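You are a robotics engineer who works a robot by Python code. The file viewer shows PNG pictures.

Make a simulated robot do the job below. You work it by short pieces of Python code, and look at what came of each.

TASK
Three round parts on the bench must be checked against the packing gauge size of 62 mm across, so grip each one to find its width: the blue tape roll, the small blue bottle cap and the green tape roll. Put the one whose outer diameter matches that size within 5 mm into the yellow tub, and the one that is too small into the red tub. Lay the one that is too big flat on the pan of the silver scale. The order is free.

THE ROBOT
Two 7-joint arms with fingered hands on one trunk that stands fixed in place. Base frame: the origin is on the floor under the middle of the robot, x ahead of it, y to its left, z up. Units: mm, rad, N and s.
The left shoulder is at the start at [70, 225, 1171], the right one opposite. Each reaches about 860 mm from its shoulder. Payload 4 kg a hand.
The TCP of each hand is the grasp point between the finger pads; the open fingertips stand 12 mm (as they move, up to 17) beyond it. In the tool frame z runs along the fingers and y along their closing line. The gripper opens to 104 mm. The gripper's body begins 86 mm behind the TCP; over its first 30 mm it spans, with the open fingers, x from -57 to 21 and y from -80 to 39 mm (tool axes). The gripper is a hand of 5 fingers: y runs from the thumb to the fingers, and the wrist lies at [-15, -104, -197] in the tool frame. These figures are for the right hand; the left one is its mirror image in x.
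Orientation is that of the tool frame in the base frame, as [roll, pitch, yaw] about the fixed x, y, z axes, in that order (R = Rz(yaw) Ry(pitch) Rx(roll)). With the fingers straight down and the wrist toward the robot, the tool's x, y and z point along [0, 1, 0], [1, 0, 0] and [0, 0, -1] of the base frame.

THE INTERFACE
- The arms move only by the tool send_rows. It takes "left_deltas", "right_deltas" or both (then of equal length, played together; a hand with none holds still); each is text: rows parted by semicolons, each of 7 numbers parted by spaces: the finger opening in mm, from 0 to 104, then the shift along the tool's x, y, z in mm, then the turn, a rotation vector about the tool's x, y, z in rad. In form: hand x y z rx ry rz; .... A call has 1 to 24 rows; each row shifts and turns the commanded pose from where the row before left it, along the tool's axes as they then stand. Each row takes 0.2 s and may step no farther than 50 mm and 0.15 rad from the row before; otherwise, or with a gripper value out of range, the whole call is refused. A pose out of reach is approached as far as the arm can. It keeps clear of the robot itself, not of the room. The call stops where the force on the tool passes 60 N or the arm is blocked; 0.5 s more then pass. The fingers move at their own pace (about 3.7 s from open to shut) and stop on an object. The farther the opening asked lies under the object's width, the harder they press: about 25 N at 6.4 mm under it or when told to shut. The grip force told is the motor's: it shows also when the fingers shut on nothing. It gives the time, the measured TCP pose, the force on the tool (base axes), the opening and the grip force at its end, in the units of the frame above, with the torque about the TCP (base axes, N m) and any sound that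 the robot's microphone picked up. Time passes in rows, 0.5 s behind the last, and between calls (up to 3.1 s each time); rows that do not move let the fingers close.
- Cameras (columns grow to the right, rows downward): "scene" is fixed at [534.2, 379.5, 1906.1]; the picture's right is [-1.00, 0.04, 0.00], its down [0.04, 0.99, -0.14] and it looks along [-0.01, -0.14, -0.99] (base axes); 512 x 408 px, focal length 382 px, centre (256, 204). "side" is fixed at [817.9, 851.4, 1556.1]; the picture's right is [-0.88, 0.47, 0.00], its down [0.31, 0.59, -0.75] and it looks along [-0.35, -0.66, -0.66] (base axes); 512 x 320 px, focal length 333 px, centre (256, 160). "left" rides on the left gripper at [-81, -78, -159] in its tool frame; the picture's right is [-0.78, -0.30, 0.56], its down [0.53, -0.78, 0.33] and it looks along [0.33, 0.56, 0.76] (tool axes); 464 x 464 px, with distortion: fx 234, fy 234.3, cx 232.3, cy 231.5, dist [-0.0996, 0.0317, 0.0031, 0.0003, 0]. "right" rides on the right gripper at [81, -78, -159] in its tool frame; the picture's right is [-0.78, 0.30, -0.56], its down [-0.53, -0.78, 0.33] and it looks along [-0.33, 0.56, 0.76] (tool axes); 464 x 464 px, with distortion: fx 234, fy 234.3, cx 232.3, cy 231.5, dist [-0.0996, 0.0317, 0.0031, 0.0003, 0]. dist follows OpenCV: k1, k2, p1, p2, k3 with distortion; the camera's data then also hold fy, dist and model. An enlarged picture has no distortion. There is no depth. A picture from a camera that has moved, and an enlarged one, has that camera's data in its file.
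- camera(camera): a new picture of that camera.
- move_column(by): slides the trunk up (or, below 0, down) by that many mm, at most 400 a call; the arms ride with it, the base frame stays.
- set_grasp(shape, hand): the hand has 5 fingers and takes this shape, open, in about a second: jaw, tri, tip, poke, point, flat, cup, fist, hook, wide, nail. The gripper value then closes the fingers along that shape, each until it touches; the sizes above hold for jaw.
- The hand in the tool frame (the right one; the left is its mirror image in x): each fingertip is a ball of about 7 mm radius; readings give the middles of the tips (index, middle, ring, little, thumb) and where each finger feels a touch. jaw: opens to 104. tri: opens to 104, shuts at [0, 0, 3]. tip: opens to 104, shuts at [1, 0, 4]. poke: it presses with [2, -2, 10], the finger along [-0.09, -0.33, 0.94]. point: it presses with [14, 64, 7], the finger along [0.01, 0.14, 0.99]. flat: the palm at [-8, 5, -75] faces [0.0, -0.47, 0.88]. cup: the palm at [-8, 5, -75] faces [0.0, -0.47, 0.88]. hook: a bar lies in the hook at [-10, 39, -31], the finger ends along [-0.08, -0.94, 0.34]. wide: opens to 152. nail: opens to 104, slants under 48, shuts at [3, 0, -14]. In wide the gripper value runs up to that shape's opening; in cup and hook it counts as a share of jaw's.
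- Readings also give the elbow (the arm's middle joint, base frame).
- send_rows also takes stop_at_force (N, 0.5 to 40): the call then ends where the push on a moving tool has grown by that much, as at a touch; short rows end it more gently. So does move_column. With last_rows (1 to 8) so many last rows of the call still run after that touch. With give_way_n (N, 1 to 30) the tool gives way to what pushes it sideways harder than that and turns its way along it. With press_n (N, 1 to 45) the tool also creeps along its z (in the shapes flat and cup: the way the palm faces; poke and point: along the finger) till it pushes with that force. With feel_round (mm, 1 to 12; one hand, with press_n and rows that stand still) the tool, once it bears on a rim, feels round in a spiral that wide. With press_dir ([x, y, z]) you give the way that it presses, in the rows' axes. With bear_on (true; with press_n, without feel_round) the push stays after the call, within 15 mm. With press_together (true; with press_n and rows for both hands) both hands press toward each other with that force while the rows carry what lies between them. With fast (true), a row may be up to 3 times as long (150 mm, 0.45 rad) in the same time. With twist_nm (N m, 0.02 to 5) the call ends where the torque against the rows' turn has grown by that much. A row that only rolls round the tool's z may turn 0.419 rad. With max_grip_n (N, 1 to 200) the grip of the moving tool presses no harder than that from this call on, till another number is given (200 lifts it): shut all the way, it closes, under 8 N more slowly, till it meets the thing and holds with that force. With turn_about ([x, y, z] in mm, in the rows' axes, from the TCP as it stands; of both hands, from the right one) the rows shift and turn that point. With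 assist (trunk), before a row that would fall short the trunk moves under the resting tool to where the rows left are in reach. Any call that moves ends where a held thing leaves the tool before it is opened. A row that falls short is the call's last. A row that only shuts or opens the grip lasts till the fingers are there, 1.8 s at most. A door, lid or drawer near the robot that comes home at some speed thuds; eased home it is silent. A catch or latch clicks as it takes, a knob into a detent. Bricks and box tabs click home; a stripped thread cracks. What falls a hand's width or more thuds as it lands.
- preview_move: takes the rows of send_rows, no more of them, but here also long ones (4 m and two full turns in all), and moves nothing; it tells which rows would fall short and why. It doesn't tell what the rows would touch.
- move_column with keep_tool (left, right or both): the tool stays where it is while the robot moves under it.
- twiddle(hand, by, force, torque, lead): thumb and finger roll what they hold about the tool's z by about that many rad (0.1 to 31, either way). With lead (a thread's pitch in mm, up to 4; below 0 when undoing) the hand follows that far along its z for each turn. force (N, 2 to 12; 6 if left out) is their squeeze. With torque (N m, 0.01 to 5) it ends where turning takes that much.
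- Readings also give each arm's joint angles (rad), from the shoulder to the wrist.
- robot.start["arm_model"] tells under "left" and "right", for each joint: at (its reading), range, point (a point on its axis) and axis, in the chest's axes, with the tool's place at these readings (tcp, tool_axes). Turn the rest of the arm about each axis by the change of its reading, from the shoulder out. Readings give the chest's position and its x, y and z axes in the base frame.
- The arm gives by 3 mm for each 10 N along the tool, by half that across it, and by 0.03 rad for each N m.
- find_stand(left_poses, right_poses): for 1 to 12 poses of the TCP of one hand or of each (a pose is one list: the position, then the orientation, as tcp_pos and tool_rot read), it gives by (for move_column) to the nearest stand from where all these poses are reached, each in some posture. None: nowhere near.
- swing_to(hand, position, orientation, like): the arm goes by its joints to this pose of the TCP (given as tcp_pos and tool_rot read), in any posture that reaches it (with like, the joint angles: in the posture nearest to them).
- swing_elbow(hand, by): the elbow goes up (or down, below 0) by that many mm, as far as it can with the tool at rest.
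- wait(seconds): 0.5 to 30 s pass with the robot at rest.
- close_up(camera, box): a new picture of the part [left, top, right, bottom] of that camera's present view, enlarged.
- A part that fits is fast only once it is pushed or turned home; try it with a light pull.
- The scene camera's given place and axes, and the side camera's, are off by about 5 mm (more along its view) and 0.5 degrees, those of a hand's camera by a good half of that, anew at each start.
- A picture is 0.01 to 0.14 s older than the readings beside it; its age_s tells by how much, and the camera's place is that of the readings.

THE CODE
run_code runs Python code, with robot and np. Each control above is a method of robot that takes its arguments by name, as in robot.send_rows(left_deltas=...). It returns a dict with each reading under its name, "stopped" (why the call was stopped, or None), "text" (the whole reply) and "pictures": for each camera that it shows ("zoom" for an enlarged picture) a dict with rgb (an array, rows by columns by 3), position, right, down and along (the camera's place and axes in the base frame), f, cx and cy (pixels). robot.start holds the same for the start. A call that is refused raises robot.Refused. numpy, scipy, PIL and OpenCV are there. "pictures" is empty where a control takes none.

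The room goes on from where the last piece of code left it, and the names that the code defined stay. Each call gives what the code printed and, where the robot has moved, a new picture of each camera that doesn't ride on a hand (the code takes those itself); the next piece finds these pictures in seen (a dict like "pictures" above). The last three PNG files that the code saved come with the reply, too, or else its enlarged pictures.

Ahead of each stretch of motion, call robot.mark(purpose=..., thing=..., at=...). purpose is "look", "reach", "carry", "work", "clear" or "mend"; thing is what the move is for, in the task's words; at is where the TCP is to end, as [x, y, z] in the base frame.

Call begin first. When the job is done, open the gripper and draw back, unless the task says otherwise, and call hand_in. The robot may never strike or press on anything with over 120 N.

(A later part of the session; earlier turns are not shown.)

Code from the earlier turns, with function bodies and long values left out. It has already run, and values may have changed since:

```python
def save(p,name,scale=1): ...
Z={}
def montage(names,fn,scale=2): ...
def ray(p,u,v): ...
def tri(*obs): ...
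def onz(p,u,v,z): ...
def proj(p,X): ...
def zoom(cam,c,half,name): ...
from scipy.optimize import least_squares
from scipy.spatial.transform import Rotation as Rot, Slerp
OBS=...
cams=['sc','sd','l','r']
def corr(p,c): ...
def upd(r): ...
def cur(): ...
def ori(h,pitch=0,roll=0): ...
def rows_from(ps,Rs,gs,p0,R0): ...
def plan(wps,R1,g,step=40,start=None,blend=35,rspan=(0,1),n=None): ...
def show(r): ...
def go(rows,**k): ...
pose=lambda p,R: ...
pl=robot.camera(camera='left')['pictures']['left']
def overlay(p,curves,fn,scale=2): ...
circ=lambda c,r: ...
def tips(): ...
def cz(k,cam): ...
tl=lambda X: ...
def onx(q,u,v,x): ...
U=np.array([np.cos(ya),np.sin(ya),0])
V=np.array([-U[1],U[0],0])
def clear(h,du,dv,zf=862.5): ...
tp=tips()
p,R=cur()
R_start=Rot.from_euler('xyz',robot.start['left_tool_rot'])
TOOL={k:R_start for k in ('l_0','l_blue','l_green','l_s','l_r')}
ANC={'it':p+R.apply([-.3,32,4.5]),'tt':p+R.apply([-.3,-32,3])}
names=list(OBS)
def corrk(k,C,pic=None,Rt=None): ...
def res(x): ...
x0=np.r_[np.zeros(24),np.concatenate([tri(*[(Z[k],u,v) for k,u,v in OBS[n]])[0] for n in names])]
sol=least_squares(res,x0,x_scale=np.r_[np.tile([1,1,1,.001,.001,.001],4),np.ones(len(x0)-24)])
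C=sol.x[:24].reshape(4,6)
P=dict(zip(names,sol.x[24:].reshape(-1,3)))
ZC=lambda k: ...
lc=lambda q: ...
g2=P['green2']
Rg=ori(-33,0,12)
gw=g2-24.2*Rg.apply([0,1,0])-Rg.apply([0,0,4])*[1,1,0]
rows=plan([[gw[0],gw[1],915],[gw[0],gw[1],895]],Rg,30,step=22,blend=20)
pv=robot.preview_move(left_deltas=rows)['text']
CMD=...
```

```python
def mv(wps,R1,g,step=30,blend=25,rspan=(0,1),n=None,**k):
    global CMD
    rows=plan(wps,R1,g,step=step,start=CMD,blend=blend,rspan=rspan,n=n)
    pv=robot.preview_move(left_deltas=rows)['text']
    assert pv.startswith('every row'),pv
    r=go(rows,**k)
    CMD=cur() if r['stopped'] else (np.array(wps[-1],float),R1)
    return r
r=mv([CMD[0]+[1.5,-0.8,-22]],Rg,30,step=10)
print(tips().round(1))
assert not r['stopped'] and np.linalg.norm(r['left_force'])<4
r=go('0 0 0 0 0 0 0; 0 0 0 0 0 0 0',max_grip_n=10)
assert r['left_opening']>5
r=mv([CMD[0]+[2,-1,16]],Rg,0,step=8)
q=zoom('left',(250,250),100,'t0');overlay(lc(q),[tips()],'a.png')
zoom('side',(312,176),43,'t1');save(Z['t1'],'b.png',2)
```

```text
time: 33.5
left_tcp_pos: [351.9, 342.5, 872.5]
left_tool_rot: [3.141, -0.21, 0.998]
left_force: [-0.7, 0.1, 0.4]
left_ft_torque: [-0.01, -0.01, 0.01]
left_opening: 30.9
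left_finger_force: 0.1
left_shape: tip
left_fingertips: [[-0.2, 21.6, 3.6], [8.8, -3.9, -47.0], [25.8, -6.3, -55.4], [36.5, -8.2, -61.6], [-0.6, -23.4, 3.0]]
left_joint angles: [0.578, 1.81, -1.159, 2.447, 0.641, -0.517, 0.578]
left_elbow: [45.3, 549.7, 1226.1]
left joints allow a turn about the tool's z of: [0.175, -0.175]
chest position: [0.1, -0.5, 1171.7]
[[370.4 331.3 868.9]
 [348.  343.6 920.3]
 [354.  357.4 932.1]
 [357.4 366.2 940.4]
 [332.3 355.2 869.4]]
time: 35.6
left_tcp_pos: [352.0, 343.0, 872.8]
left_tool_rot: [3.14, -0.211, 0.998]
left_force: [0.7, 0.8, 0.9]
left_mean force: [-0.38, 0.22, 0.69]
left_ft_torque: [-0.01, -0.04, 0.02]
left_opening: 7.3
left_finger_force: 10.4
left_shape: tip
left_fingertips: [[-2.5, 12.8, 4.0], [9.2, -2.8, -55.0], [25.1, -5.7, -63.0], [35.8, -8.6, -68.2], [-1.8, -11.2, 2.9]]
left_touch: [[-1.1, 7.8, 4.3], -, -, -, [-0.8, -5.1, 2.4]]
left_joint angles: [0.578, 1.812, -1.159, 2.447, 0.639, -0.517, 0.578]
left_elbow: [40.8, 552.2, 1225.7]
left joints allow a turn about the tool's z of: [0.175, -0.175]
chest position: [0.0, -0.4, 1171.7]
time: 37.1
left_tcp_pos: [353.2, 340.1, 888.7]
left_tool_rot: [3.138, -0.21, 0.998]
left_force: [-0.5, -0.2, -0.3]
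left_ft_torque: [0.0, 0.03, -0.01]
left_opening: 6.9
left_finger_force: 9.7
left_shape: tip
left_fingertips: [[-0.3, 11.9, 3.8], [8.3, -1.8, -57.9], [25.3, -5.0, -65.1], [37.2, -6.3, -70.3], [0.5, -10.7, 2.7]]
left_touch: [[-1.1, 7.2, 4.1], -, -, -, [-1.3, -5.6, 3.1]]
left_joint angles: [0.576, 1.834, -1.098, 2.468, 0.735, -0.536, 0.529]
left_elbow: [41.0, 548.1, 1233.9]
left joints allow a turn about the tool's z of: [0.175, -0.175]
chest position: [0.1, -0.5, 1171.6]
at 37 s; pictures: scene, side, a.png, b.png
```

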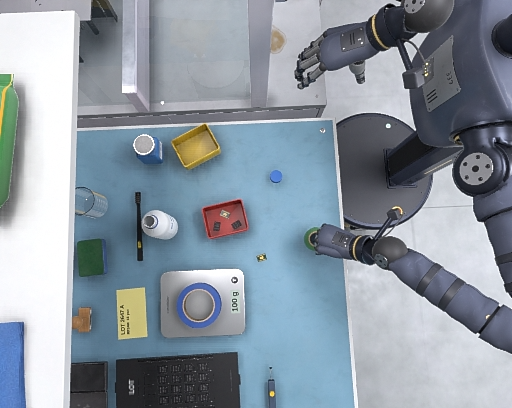

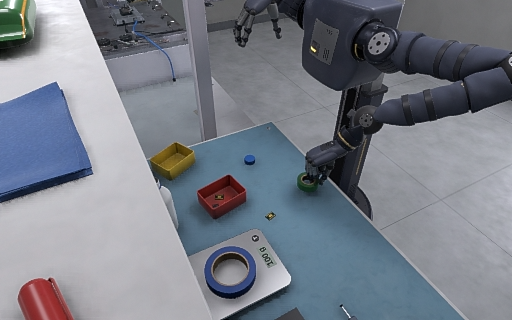

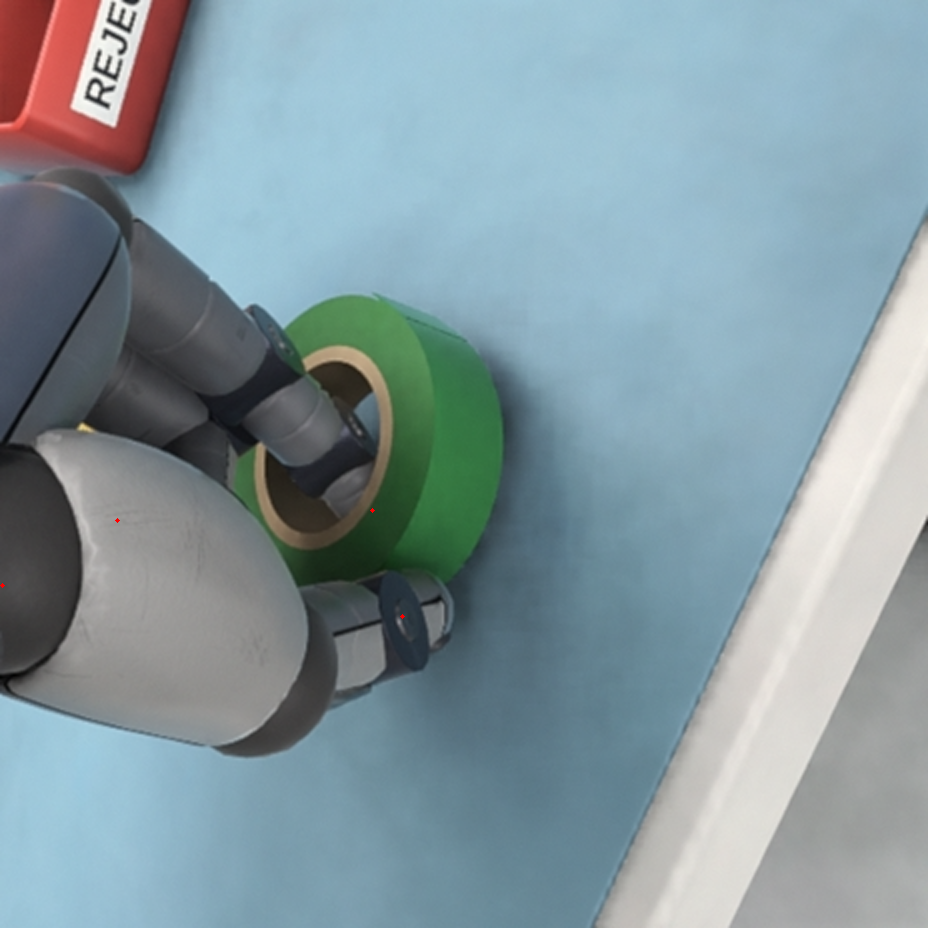

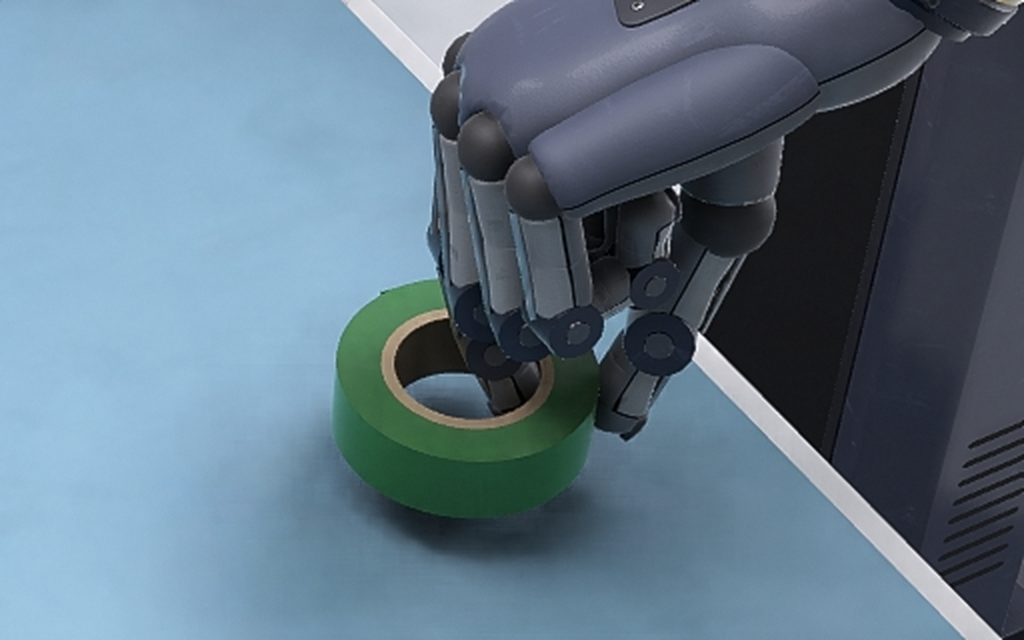

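```python
p,R=cur()
for n,uv,x in [('tIP',(329,172),8),('ttip',(313,203),0),('tMCP',(364,110),0),('iDIP',(246,177),5),('lPIP',(288,166),54),('rPIP',(263,167),36)]:
    print('side',n,onx(cz('t1','sd'),*uv,x))
print('tIP',onx(lc(Z['t0']),404/2,621/2,-8))
X,e=tri((lc(Z['t0']),323/2,446/2),(cz('t1','sd'),234,184));print('roll top centre',X,e,tl(X))
roll_t=tl(X-[0,0,18])
sph=[([0,19,4],7.5),([-3,30,-15],10),([-6,40,-37],11),([0,-20,3],8.5),([0,-28,-20],11),([0,-32,-31],11),([0,-41,-52],13),([11,27,-29],11),([32,22,-31],11),([48,14,-41],10)]
Yc=np.mean([P['y%d'%i] for i in (1,2,3,4)],0);print(Yc)
for h in (26,15,5,0,-5,-10,-15):
    b=max(((clear(h,a,b,863.5)[0].min(),a,b) for a in np.arange(0,18,.5) for b in np.arange(-6,6,.5)));print(h,np.round(b,1),*[x.round(1) for x in clear(h,b[1],b[2],863.5)])
zoom('side',(312,176),43,'t2');montage(['t1','t2'],'b.png',1)
```

```text
side tIP [  8.  -17.4 -17.6]
side ttip [  0.  -13.4   5.2]
side tMCP [  0.  -30.6 -47.5]
side iDIP [  5.   20.2 -10. ]
side lPIP [ 54.    8.3 -47.7]
side rPIP [ 36.   16.8 -35.2]
tIP [ -8.  -18.8 -13.6]
roll top centre [374.9 326.9 892.8] [0.4, 0.4] [ 1.5 25.4 -3.8]
[686.48823623  59.30247081 903.9816229 ]
26 [-0.7 17.5  3. ] [ 1.  28.3 17.4  8.4 13.2  2.7 -0.7 11.3 19.5  4.8 13.6] [678.4  58.1 877.5]
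15 [-0.8 17.5  3. ] [ 1.  27.1 18.8 11.1 14.1  2.8 -0.8 11.3 18.8  4.7 13.6] [676.5  62.6 877.5]
5 [ 0.7 17.5  3. ] [ 1.  26.1 20.1 13.8 10.9  4.6  0.7 11.4 18.2  5.2 13.6] [675.7  66.9 877.5]
0 [ 1.5 17.   5.5] [ 1.5 23.1 21.3 15.5  4.8  3.   1.6 11.4 18.5  3.8 13.7] [673.9  71.1 877.5]
-5 [ 2.5 16.  -5.5] [ 2.5 29.4 15.3  5.  12.3  6.5  2.5 11.5 19.2 13.5 14.4] [678.   63.  877.5]
-10 [ 3.5 15.  -3.5] [ 3.5 31.2 17.3  6.4  7.1  3.6  3.6 11.7 20.  12.6 14.2] [676.4  66.6 877.5]
-15 [ 1.9 15.5 -6. ] [ 2.  29.8 14.8  4.1  6.5  2.3  1.9 12.5 19.3 12.  15.3] [678.4  66.7 877.5]
at 37 s; pictures: b.png
```

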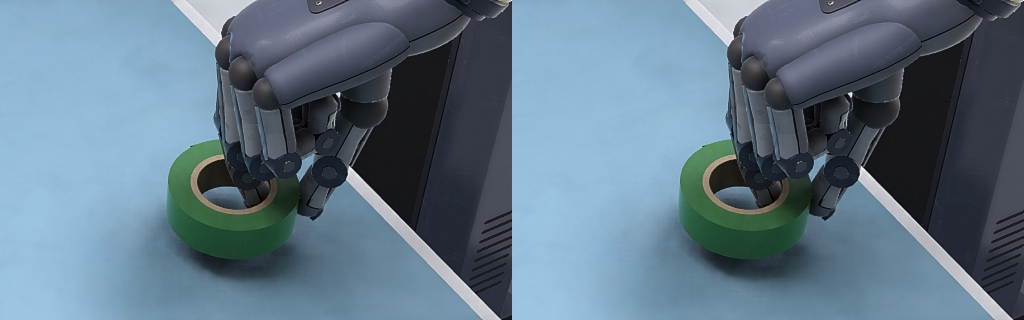

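```python
Ry_=ori(-8,0,12);ty=clear(-8,12,-2.5,863.5)[1];print(ty)
robot.mark(purpose='carry',thing='green tape roll',at=[float(v) for v in ty])
r=mv([[430,275,935],[ty[0],ty[1],942],[ty[0],ty[1],925]],Ry_,0,step=26,blend=30,rspan=(.2,.9))
q=zoom('left',(235,250),100,'t0');p,R=cur()
rc=p+R.apply(roll_t)
overlay(lc(q),[[P['y%d'%i] for i in (1,2,3,4)],circ([rc[0],rc[1],904],31)],'a.png')
zoom('side',(172,152),43,'t1');zoom('scene',(196,143),43,'t2');zoom('right',(198,178),42,'t3');montage(['t1','t2','t3'],'b.png',1)
print(rc,(rc-Yc)@U,(rc-Yc)@V)
```

```text
[673.18387982  65.2509974  877.45584261]
time: 41.6
left_tcp_pos: [671.3, 64.3, 925.5]
left_tool_rot: [-3.14, -0.209, 1.432]
left_force: [0.6, 0.2, -1.3]
left_ft_torque: [-0.03, -0.01, -0.01]
left_opening: 8.1
left_finger_force: 9.9
left_shape: tip
left_fingertips: [[-1.9, 10.4, 3.8], [8.3, -1.8, -57.9], [26.2, -3.5, -65.0], [37.6, -5.4, -70.0], [0.5, -10.7, 2.7]]
left_touch: [[-2.9, 7.0, 3.4], -, -, -, [-0.7, -6.0, 3.3]]
left_joint angles: [1.157, 0.237, -1.068, 1.344, 0.494, -1.484, 0.674]
left_elbow: [370.7, 286.6, 1050.4]
left joints allow a turn about the tool's z of: [1.571, -1.396]
chest position: [0.2, -0.7, 1172.2]
[696.43443781  61.51532235 911.50444334] 9.884262675257295 -2.4748715710301115
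at 42 s; pictures: scene, side, a.png, b.png
```

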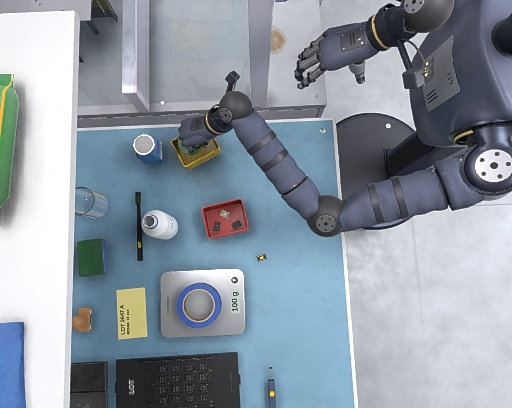

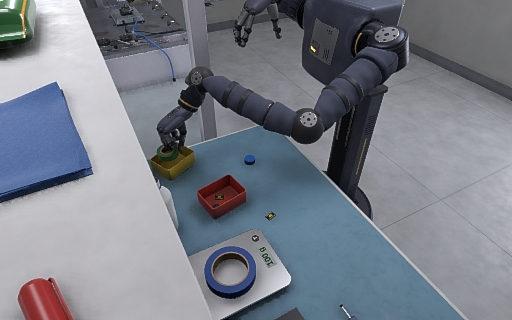

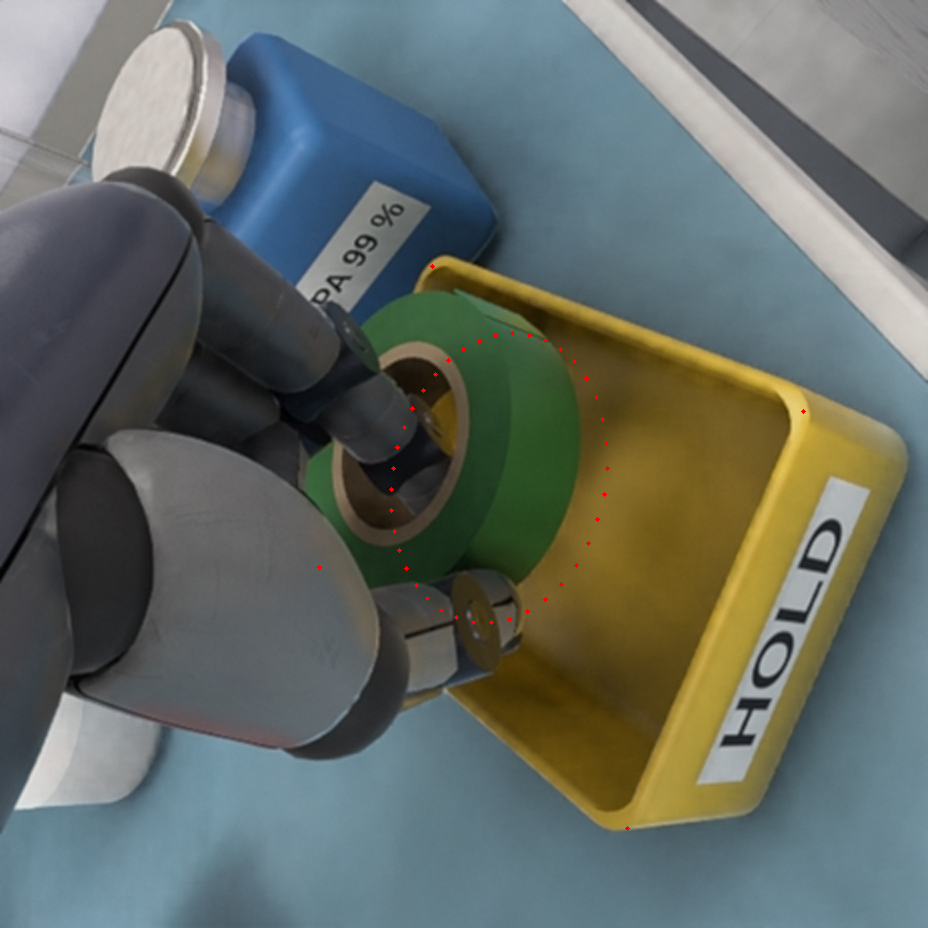

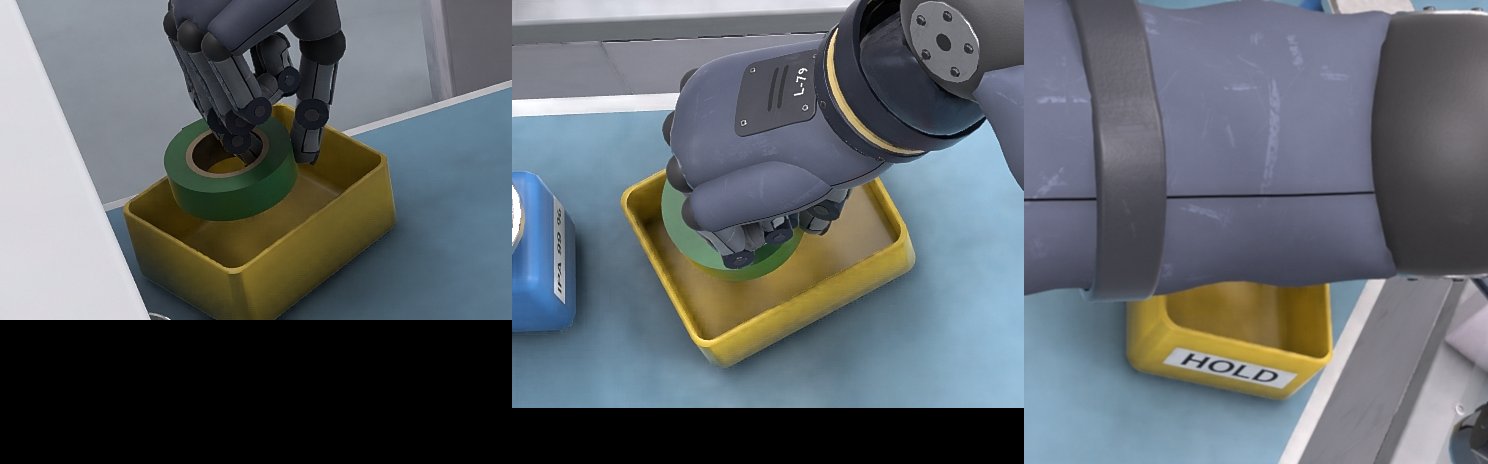

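```python
c0=CMD[0]
ps=[np.array([c0[0]+0.5,c0[1]+1.5,z]) for z in (921,916,911,906,901,896,891,886,882,879.5,877.5,875.5,873.5,872)]
r=go(rows_from(ps,[Ry_]*len(ps),[0]*len(ps),*CMD),stop_at_force=2.5)
CMD=(np.r_[ps[-1][:2],cur()[0][2]],Ry_) if r['stopped'] else (ps[-1],Ry_)
q=zoom('left',(235,250),100,'t0');save(q,'a.png',2)
zoom('side',(172,152),43,'t1');zoom('scene',(196,143),43,'t2');montage(['t1','t2'],'b.png',1)
```

```text
time: 45.0
left_tcp_pos: [672.0, 67.2, 876.3]
left_tool_rot: [3.141, -0.209, 1.432]
left_force: [0.6, -0.2, 1.1]
left_ft_torque: [-0.01, 0.0, 0.02]
left_opening: 8.2
left_finger_force: 10.2
left_shape: tip
left_fingertips: [[-0.8, 10.9, 4.5], [8.3, -1.8, -57.9], [26.2, -3.5, -65.0], [37.6, -5.4, -70.0], [0.5, -10.7, 2.7]]
left_touch: [[-1.2, 7.4, 4.2], -, -, -, [-0.9, -6.4, 3.1]]
left_joint angles: [1.082, 0.239, -1.091, 1.311, 0.438, -1.395, 0.693]
left_elbow: [360.2, 286.1, 1029.2]
left joints allow a turn about the tool's z of: [1.571, -1.396]
chest position: [0.0, -0.7, 1172.2]
stopped in row 14 (left hand): the force on the tool changed by as much as was asked; the commanded pose now lies on the row's line, as far along as the tool got
at 45 s; pictures: scene, side, a.png, b.png
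```

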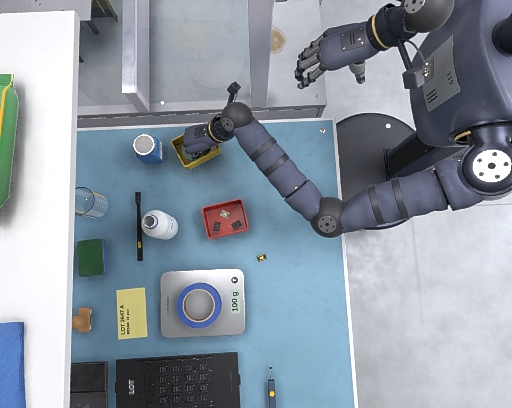

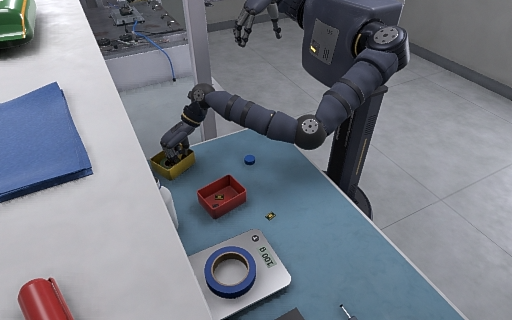

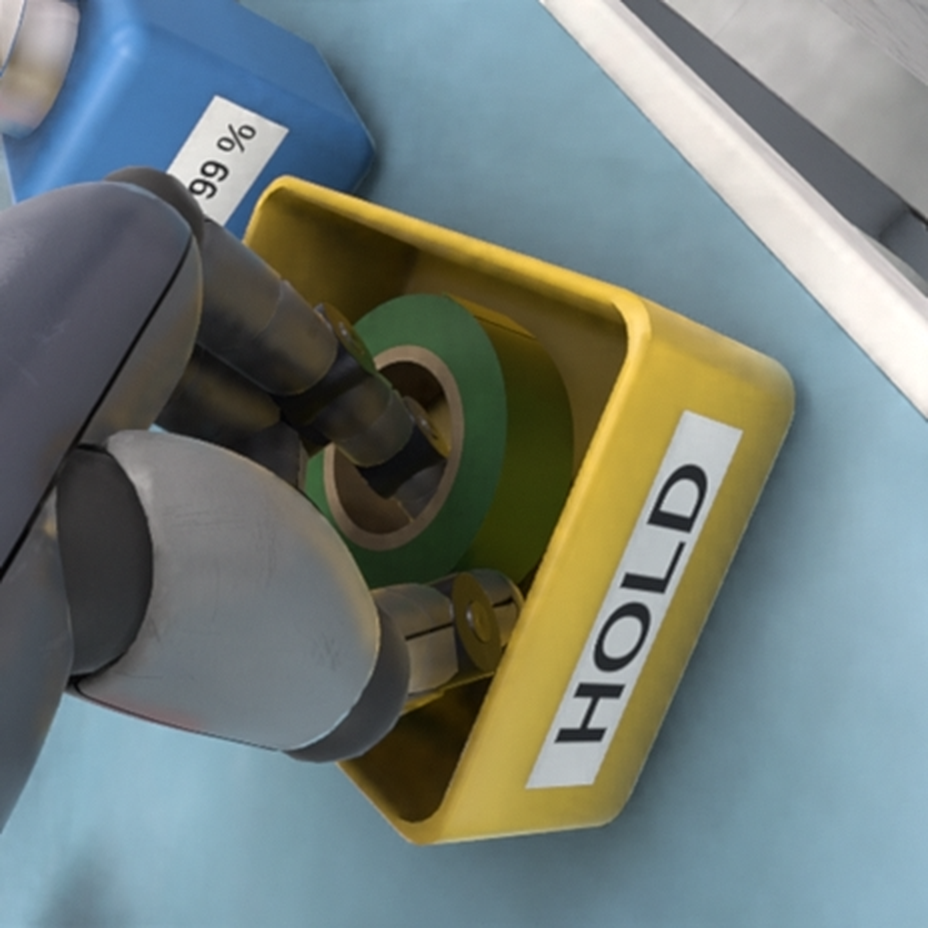

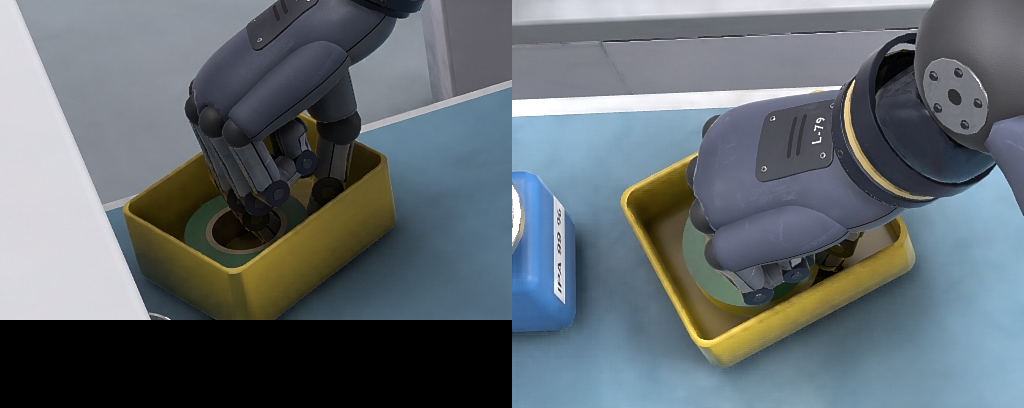

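```python
c0=CMD[0]
robot.mark(purpose='clear',thing='green tape roll',at=[float(c0[0]),float(c0[1]),935])
r=go('25 0 0 0 0 0 0')
print(tips().round(1))
assert r['left_opening']>20 and 'left_touch' not in r['text']
Rc=ori(-20,0,12);gc=P['cap']-Rc.apply([-.5,-.5,4])*[1,1,0]
robot.mark(purpose='reach',thing='small blue bottle cap',at=[float(gc[0]),float(gc[1]),872])
r=mv([c0+[0,0,66],[gc[0],gc[1],935],[gc[0],gc[1],893]],Rc,lambda t:25 if t<.2 else 52,step=28,blend=24,rspan=(.2,.9))
print(gc,tips().round(1))
q=zoom('left',(250,250),100,'t0');overlay(lc(q),[circ(P['cap'],16.5),tips()],'a.png')
zoom('side',(250,150),43,'t1');zoom('scene',(196,147),43,'t2');zoom('side',(172,160),43,'t3');montage(['t1','t2','t3'],'b.png',1)
```

```text
time: 46.5
left_tcp_pos: [672.1, 67.3, 876.3]
left_tool_rot: [3.141, -0.209, 1.432]
left_force: [0.1, 0.1, 0.5]
left_mean force: [0.22, 0.19, 0.85]
left_ft_torque: [0.01, -0.02, 0.0]
left_opening: 27.9
left_finger_force: 7.7
left_shape: tip
left_fingertips: [[0.5, 21.1, 3.9], [9.0, -3.6, -47.7], [24.8, -6.6, -57.7], [37.3, -7.9, -63.1], [0.0, -22.7, 3.0]]
left_touch: [[-3.6, 22.4, 13.5], -, -, -, -]
left_joint angles: [1.082, 0.239, -1.091, 1.311, 0.438, -1.395, 0.693]
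left_elbow: [360.2, 286.1, 1029.2]
left joints allow a turn about the tool's z of: [1.571, -1.396]
chest position: [0.0, -0.7, 1172.2]
[[693.2  65.7 872.6]
 [668.4  66.7 924.8]
 [667.2  80.4 937.9]
 [667.5  91.6 945.8]
 [649.7  71.1 873.4]]
Traceback (most recent call last):
  File "code28", line 6, in <module>
    assert r['left_opening']>20 and 'left_touch' not in r['text']
           ^^^^^^^^^^^^^^^^^^^^^^^^^^^^^^^^^^^^^^^^^^^^^^^^^^^^^^
AssertionError
at 46 s; pictures: scene, side
```

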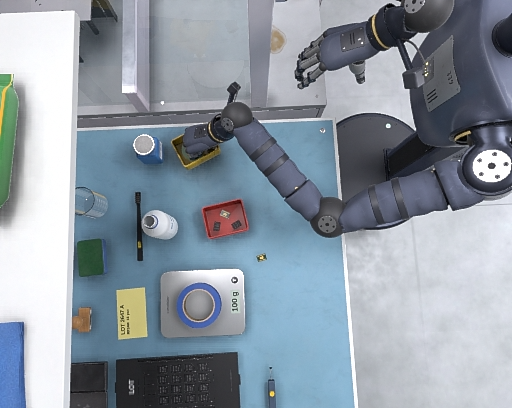

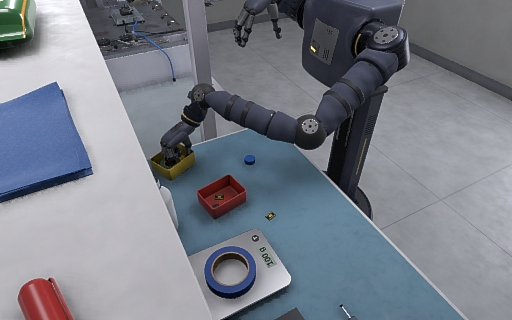

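```python
Rc=ori(-20,0,12);gc=P['cap']-Rc.apply([-.5,-.5,4])*[1,1,0]
r=mv([c0+[0,0,52]],Ry_,25,step=18)
q=zoom('left',(235,250),100,'t0');save(q,'c.png',1)
assert not r['stopped'] and 'left_touch' not in r['text']
robot.mark(purpose='reach',thing='small blue bottle cap',at=[float(gc[0]),float(gc[1]),873])
r=mv([c0+[-25,10,64],[gc[0],gc[1],930],[gc[0],gc[1],893]],Rc,52,step=30,blend=24,rspan=(.1,.9))
print(gc,tips().round(1))
q=zoom('left',(250,250),100,'t0');overlay(lc(q),[circ(P['cap'],16.5),tips()],'a.png')
zoom('side',(250,150),43,'t1');zoom('scene',(196,147),43,'t2');zoom('side',(172,160),43,'t3');montage(['t1','t2','t3'],'b.png',1)
```

```text
time: 47.9
left_tcp_pos: [672.4, 67.0, 929.0]
left_tool_rot: [-3.14, -0.208, 1.432]
left_force: [-0.9, -0.1, 0.3]
left_ft_torque: [0.0, -0.02, 0.01]
left_opening: 22.7
left_finger_force: 0.0
left_shape: tip
left_fingertips: [[-0.1, 19.8, 4.0], [9.0, -3.8, -46.9], [24.6, -6.5, -54.4], [34.9, -7.8, -61.8], [-0.1, -21.0, 3.8]]
left_joint angles: [1.15, 0.236, -1.045, 1.347, 0.483, -1.492, 0.66]
left_elbow: [370.9, 283.4, 1049.5]
left joints allow a turn about the tool's z of: [1.571, -1.396]
chest position: [0.1, -0.7, 1172.2]
time: 50.5
left_tcp_pos: [468.4, 148.2, 893.0]
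left_tool_rot: [3.139, -0.206, 1.221]
left_force: [0.2, -0.4, -0.2]
left_ft_torque: [-0.01, 0.0, 0.0]
left_opening: 50.7
left_finger_force: 0.1
left_shape: tip
left_fingertips: [[0.0, 32.8, 3.7], [9.0, -3.8, -46.9], [24.6, -6.5, -54.4], [34.9, -7.8, -61.8], [0.2, -34.0, 3.6]]
left_joint angles: [0.813, 0.766, -1.026, 2.26, 0.518, -1.578, 0.766]
left_elbow: [261.8, 441.6, 1008.9]
left joints allow a turn about the tool's z of: [4.014, -0.698]
chest position: [-0.2, -0.5, 1172.0]
[470.53650991 148.76354297 874.22609585] [[499.5 137.7 889.5]
 [464.4 148.8 940.7]
 [466.6 162.6 951.3]
 [468.3 171.1 960.6]
 [436.8 160.7 889.4]]
at 50 s; pictures: scene, side, c.png, a.png, b.png
```

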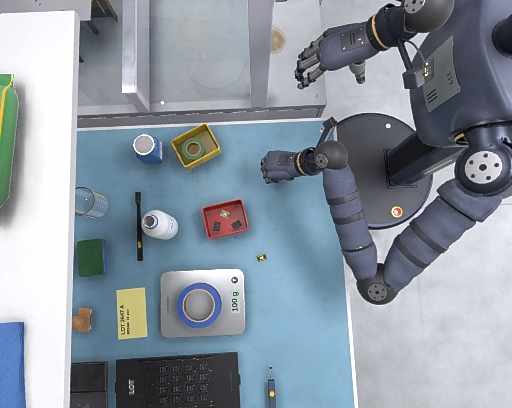

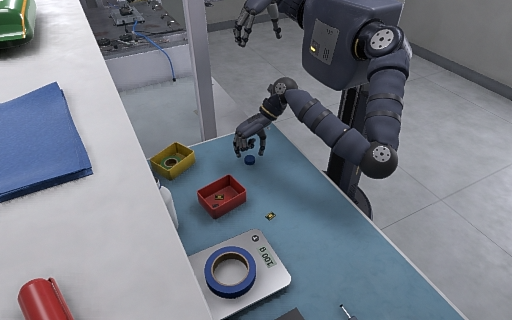

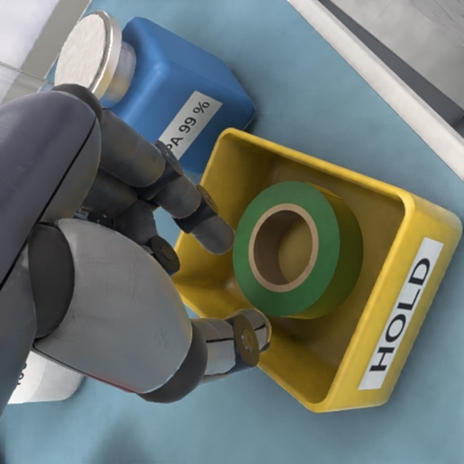

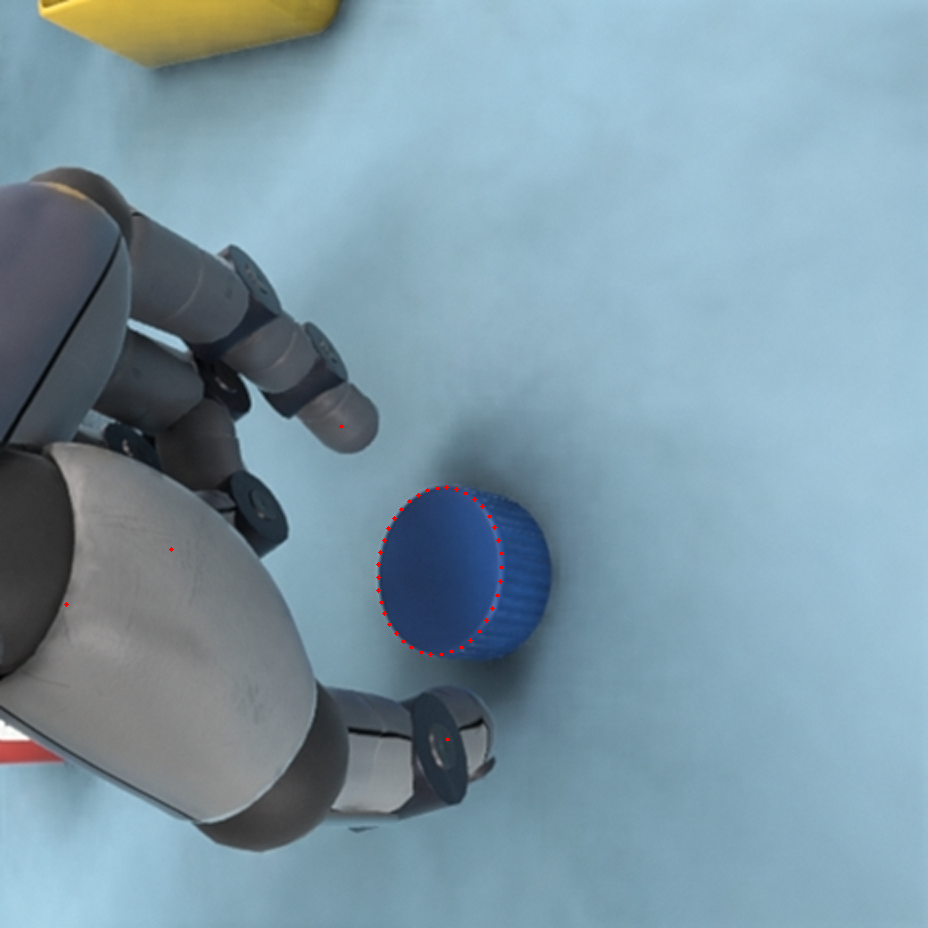

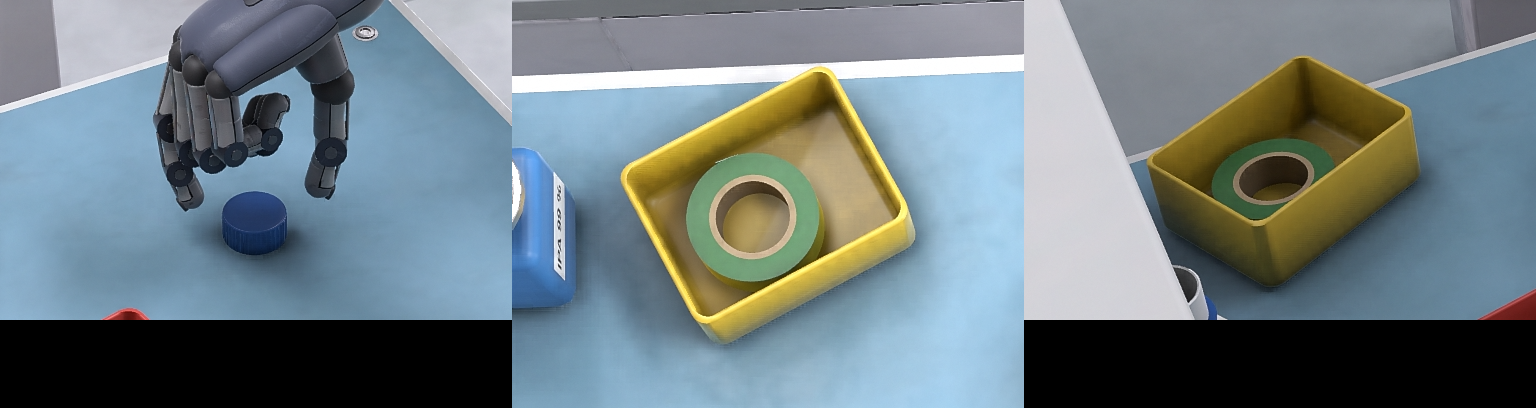

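```python
r=mv([[gc[0]+0.7,gc[1],872.3]],Rc,52,step=10)
print(tips().round(1))
assert not r['stopped'] and np.linalg.norm(r['left_force'])<5
r=go('0 0 0 0 0 0 0; 0 0 0 0 0 0 0',max_grip_n=6)
print(tips().round(1))
q=zoom('left',(235,260),70,'t0');overlay(lc(q),[circ(P['cap'],16.5),tips()],'a.png')
zoom('side',(250,150),43,'t1');zoom('scene',(225,219),43,'t2');montage(['t1','t2'],'b.png',1)
q=ZC('sc_r')
chips=[[onz(q,*uv,865.8)[:2] for uv in c] for c in ([(239,151),(289,172),(273,207),(224,185)],[(194,221),(231,226),(223,280),(185,275)],[(337,211),(356,242),(310,270),(291,238)])]
print(np.array(chips));Rcen=np.mean([P['r%d'%i] for i in (1,2,3,4)],0);print(Rcen)
```

```text
time: 51.8
left_tcp_pos: [471.0, 147.9, 872.7]
left_tool_rot: [3.138, -0.206, 1.222]
left_force: [-0.4, -0.2, 1.9]
left_ft_torque: [0.04, 0.02, 0.04]
left_opening: 50.1
left_finger_force: 0.0
left_shape: tip
left_fingertips: [[0.0, 32.8, 3.7], [9.0, -3.8, -46.9], [24.6, -6.5, -54.4], [34.9, -7.8, -61.8], [0.2, -34.0, 3.6]]
left_touch: [[-3.4, 36.2, 11.8], -, -, -, [-3.7, -38.4, 12.2]]
left_joint angles: [0.773, 0.768, -1.049, 2.232, 0.466, -1.525, 0.768]
left_elbow: [249.0, 442.8, 999.2]
left joints allow a turn about the tool's z of: [4.014, -0.698]
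chest position: [-0.1, -0.6, 1172.0]
[[502.1 137.4 869.2]
 [467.  148.5 920.4]
 [469.1 162.4 931. ]
 [470.8 170.9 940.3]
 [439.4 160.4 869.1]]
time: 53.7
left_tcp_pos: [471.1, 147.6, 872.7]
left_tool_rot: [3.136, -0.204, 1.224]
left_force: [0.4, -0.5, 2.5]
left_mean force: [0.54, -0.36, 2.55]
left_ft_torque: [-0.02, -0.06, 0.01]
left_opening: 28.8
left_finger_force: 5.9
left_shape: tip
left_fingertips: [[-0.1, 20.5, 4.2], [8.2, -3.5, -54.1], [24.1, -6.9, -61.1], [35.0, -7.7, -67.2], [0.0, -22.5, 3.0]]
left_touch: [[-1.0, 18.6, 6.7], -, -, -, [-0.7, -17.3, 2.5]]
left_joint angles: [0.773, 0.768, -1.049, 2.232, 0.466, -1.525, 0.768]
left_elbow: [249.0, 442.8, 999.2]
left joints allow a turn about the tool's z of: [4.014, -0.698]
chest position: [-0.1, -0.8, 1172.0]
[[490.6 141.3 868.7]
 [466.5 146.1 927.3]
 [468.1 160.6 937.4]
 [470.5 169.8 945.6]
 [450.2 155.8 869.6]]
[[[623.  234. ]
  [600.2 244.8]
  [608.1 260.8]
  [630.4 249.5]]

 [[644.7 265.6]
  [627.7 268.7]
  [632.2 293.4]
  [649.5 290.3]]

 [[578.7 263.9]
  [570.5 278.6]
  [592.1 290.6]
  [600.3 275.5]]]
[612.76214099 263.50641749 903.38539007]
at 54 s; pictures: scene, side, a.png, b.png
```

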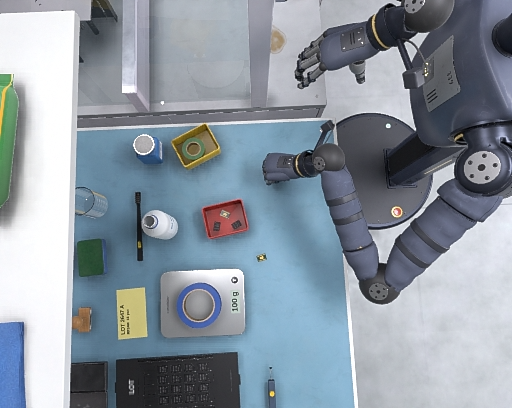

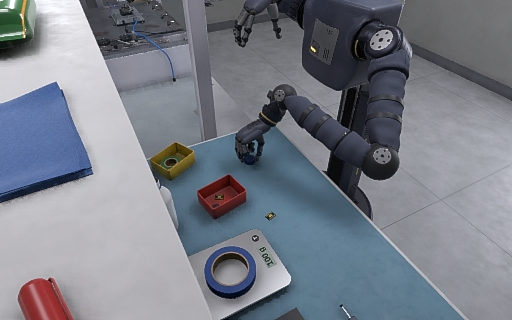

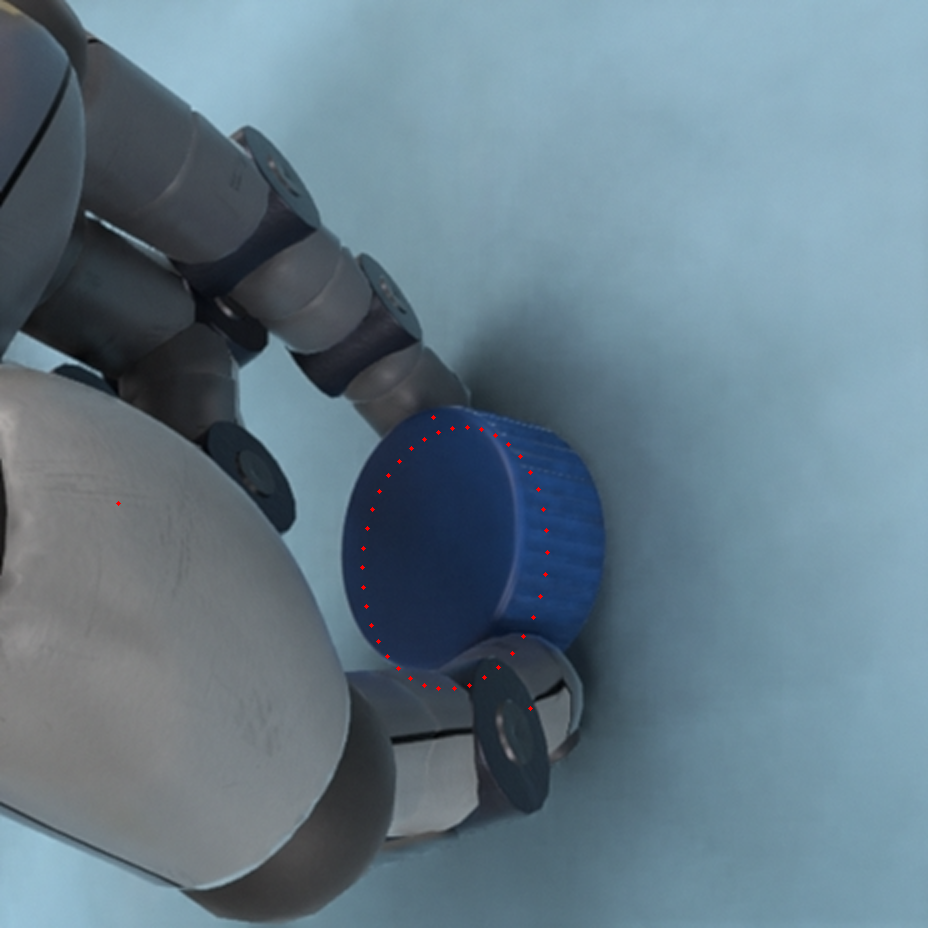

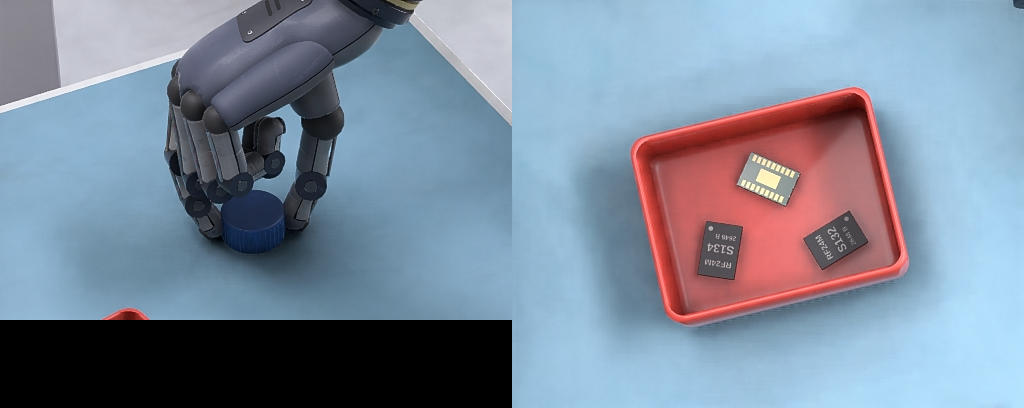

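```python
Rr_=ori(0,0,12);tr=np.array([614,283.5,0])-Rr_.apply([0.5,0,6])*[1,1,0];print(tr)
robot.mark(purpose='carry',thing='small blue bottle cap',at=[float(tr[0]),float(tr[1]),880])
c0=CMD[0]
r=mv([c0+[0,0,16]],Rc,0,step=8)
q=zoom('left',(235,260),70,'t0');save(q,'c.png',1)
assert not r['stopped'] and r['left_opening']>25
r=mv([c0+[20,18,58],[tr[0],tr[1],936],[tr[0],tr[1],920]],Rr_,0,step=24,blend=22,rspan=(.1,.9))
q=zoom('left',(235,250),100,'t0');p,R=cur()
rc=p+R.apply([0.5,0,6])
overlay(lc(q),[[P['r%d'%i] for i in (1,2,3,4)],circ([rc[0],rc[1],864],16.5)],'a.png')
zoom('side',(222,185),43,'t1');zoom('scene',(225,219),43,'t2');zoom('right',(100,150),40,'t3');montage(['t1','t2','t3'],'b.png',1)
```

```text
[614.         281.76345605   0.        ]
time: 54.9
left_tcp_pos: [470.7, 148.4, 888.7]
left_tool_rot: [3.139, -0.205, 1.221]
left_force: [0.7, 0.2, 0.3]
left_ft_torque: [-0.01, -0.02, 0.03]
left_opening: 29.4
left_finger_force: 2.8
left_shape: tip
left_fingertips: [[-0.1, 20.5, 4.2], [8.6, -3.1, -55.4], [24.9, -4.7, -61.3], [35.9, -7.4, -66.4], [0.5, -23.6, 3.5]]
left_touch: [[1.0, 15.6, 4.4], -, -, -, [0.5, -17.7, 2.9]]
left_joint angles: [0.801, 0.766, -1.028, 2.25, 0.504, -1.562, 0.761]
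left_elbow: [256.3, 440.8, 1004.1]
left joints allow a turn about the tool's z of: [4.014, -0.698]
chest position: [0.1, -0.6, 1171.9]
time: 57.8
left_tcp_pos: [612.9, 283.9, 919.5]
left_tool_rot: [3.139, -0.21, 1.566]
left_force: [-0.1, -0.8, 0.5]
left_ft_torque: [0.0, 0.03, -0.04]
left_opening: 29.4
left_finger_force: 3.4
left_shape: tip
left_fingertips: [[-0.1, 20.5, 4.2], [8.6, -3.1, -55.4], [24.9, -4.7, -61.3], [35.9, -7.4, -66.4], [0.5, -23.6, 3.5]]
left_touch: [[1.4, 17.0, 4.1], -, -, -, [-0.3, -17.0, 1.8]]
left_joint angles: [0.955, 0.791, -0.887, 1.742, 0.614, -1.459, 0.63]
left_elbow: [274.7, 450.3, 1040.7]
left joints allow a turn about the tool's z of: [2.443, -2.793]
chest position: [0.0, -0.0, 1172.4]
at 58 s; pictures: scene, side, c.png, a.png, b.png
```

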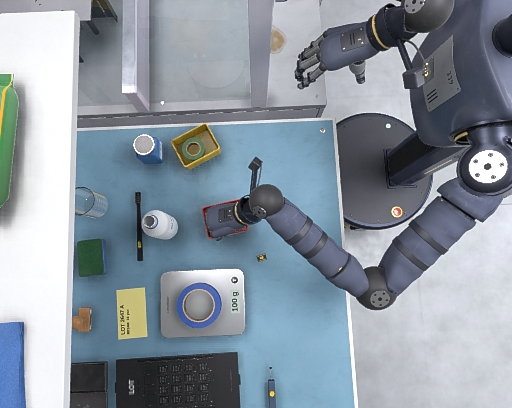

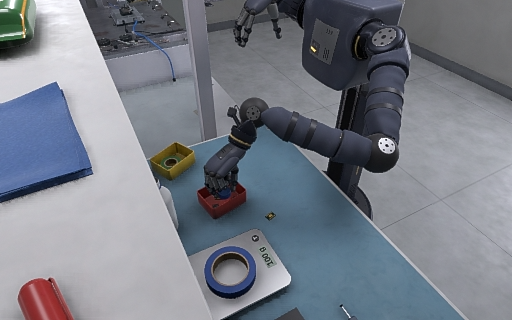

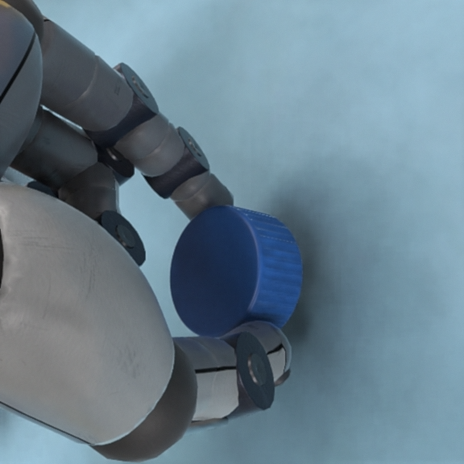

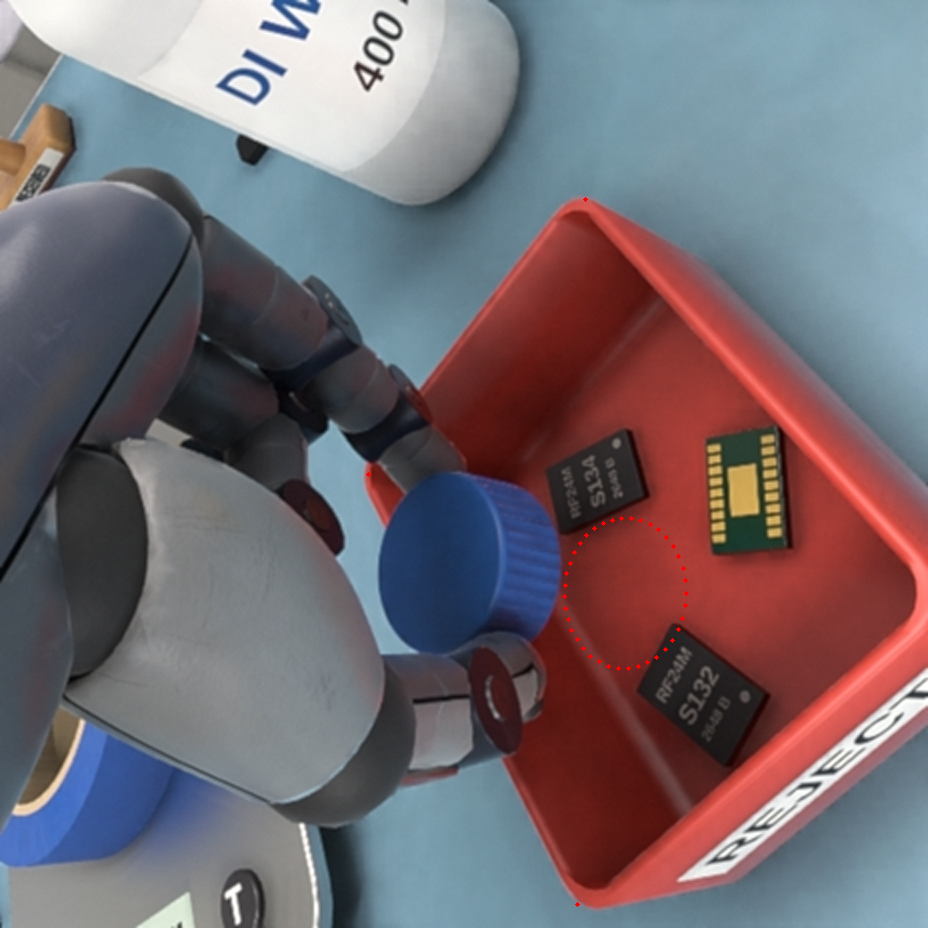

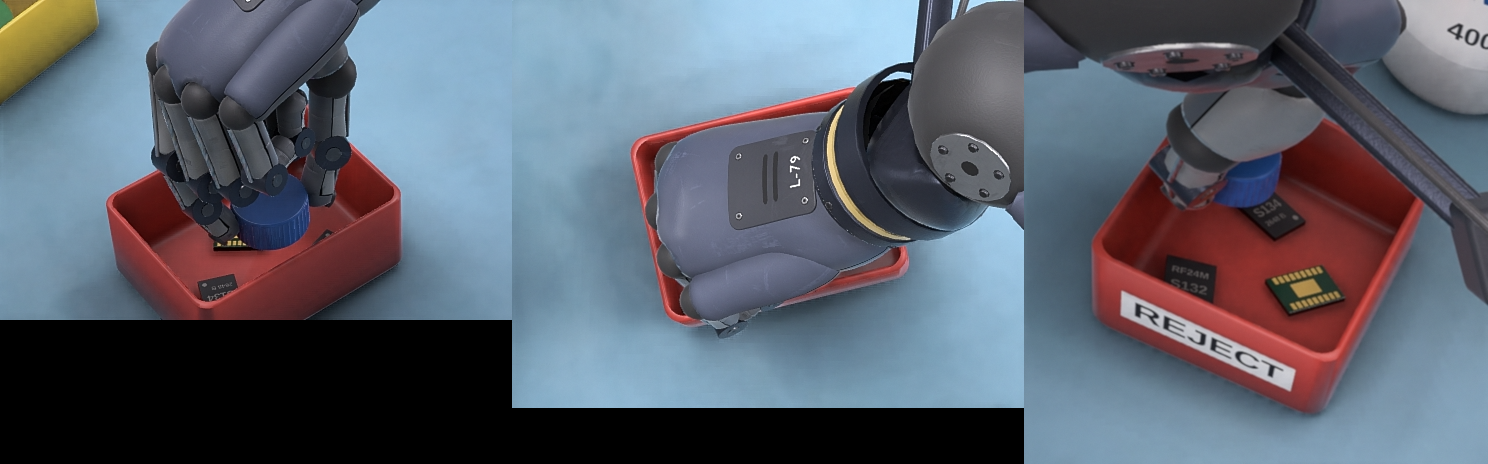

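```python
ps=[np.array([614.2,280.3,z]) for z in (917,912,907,902,897,892,887,883.5,881,879)]
r=go(rows_from(ps,[Rr_]*len(ps),[0]*len(ps),*CMD),stop_at_force=2)
CMD=(np.r_[ps[-1][:2],cur()[0][2]],Rr_) if r['stopped'] else (ps[-1],Rr_)
q=zoom('left',(235,250),100,'t0');save(q,'a.png',2)
zoom('side',(222,190),43,'t1');zoom('right',(100,150),40,'t3');montage(['t1','t3'],'b.png',1)
```

```text
time: 60.0
left_tcp_pos: [613.4, 280.8, 880.6]
left_tool_rot: [3.139, -0.21, 1.567]
left_force: [-0.3, 0.1, -0.3]
left_ft_torque: [0.0, -0.01, 0.0]
left_opening: 29.9
left_finger_force: 2.9
left_shape: tip
left_fingertips: [[0.4, 19.6, 3.7], [7.6, -3.4, -54.5], [24.8, -6.1, -61.7], [36.3, -7.4, -67.1], [1.2, -24.5, 3.7]]
left_touch: [[0.3, 17.3, 6.2], -, -, -, [0.7, -17.9, 1.7]]
left_joint angles: [0.885, 0.778, -0.908, 1.714, 0.555, -1.384, 0.654]
left_elbow: [266.9, 448.1, 1029.4]
left joints allow a turn about the tool's z of: [2.443, -1.047]
chest position: [0.0, -0.1, 1172.4]
at 60 s; pictures: scene, side, a.png, b.png
```

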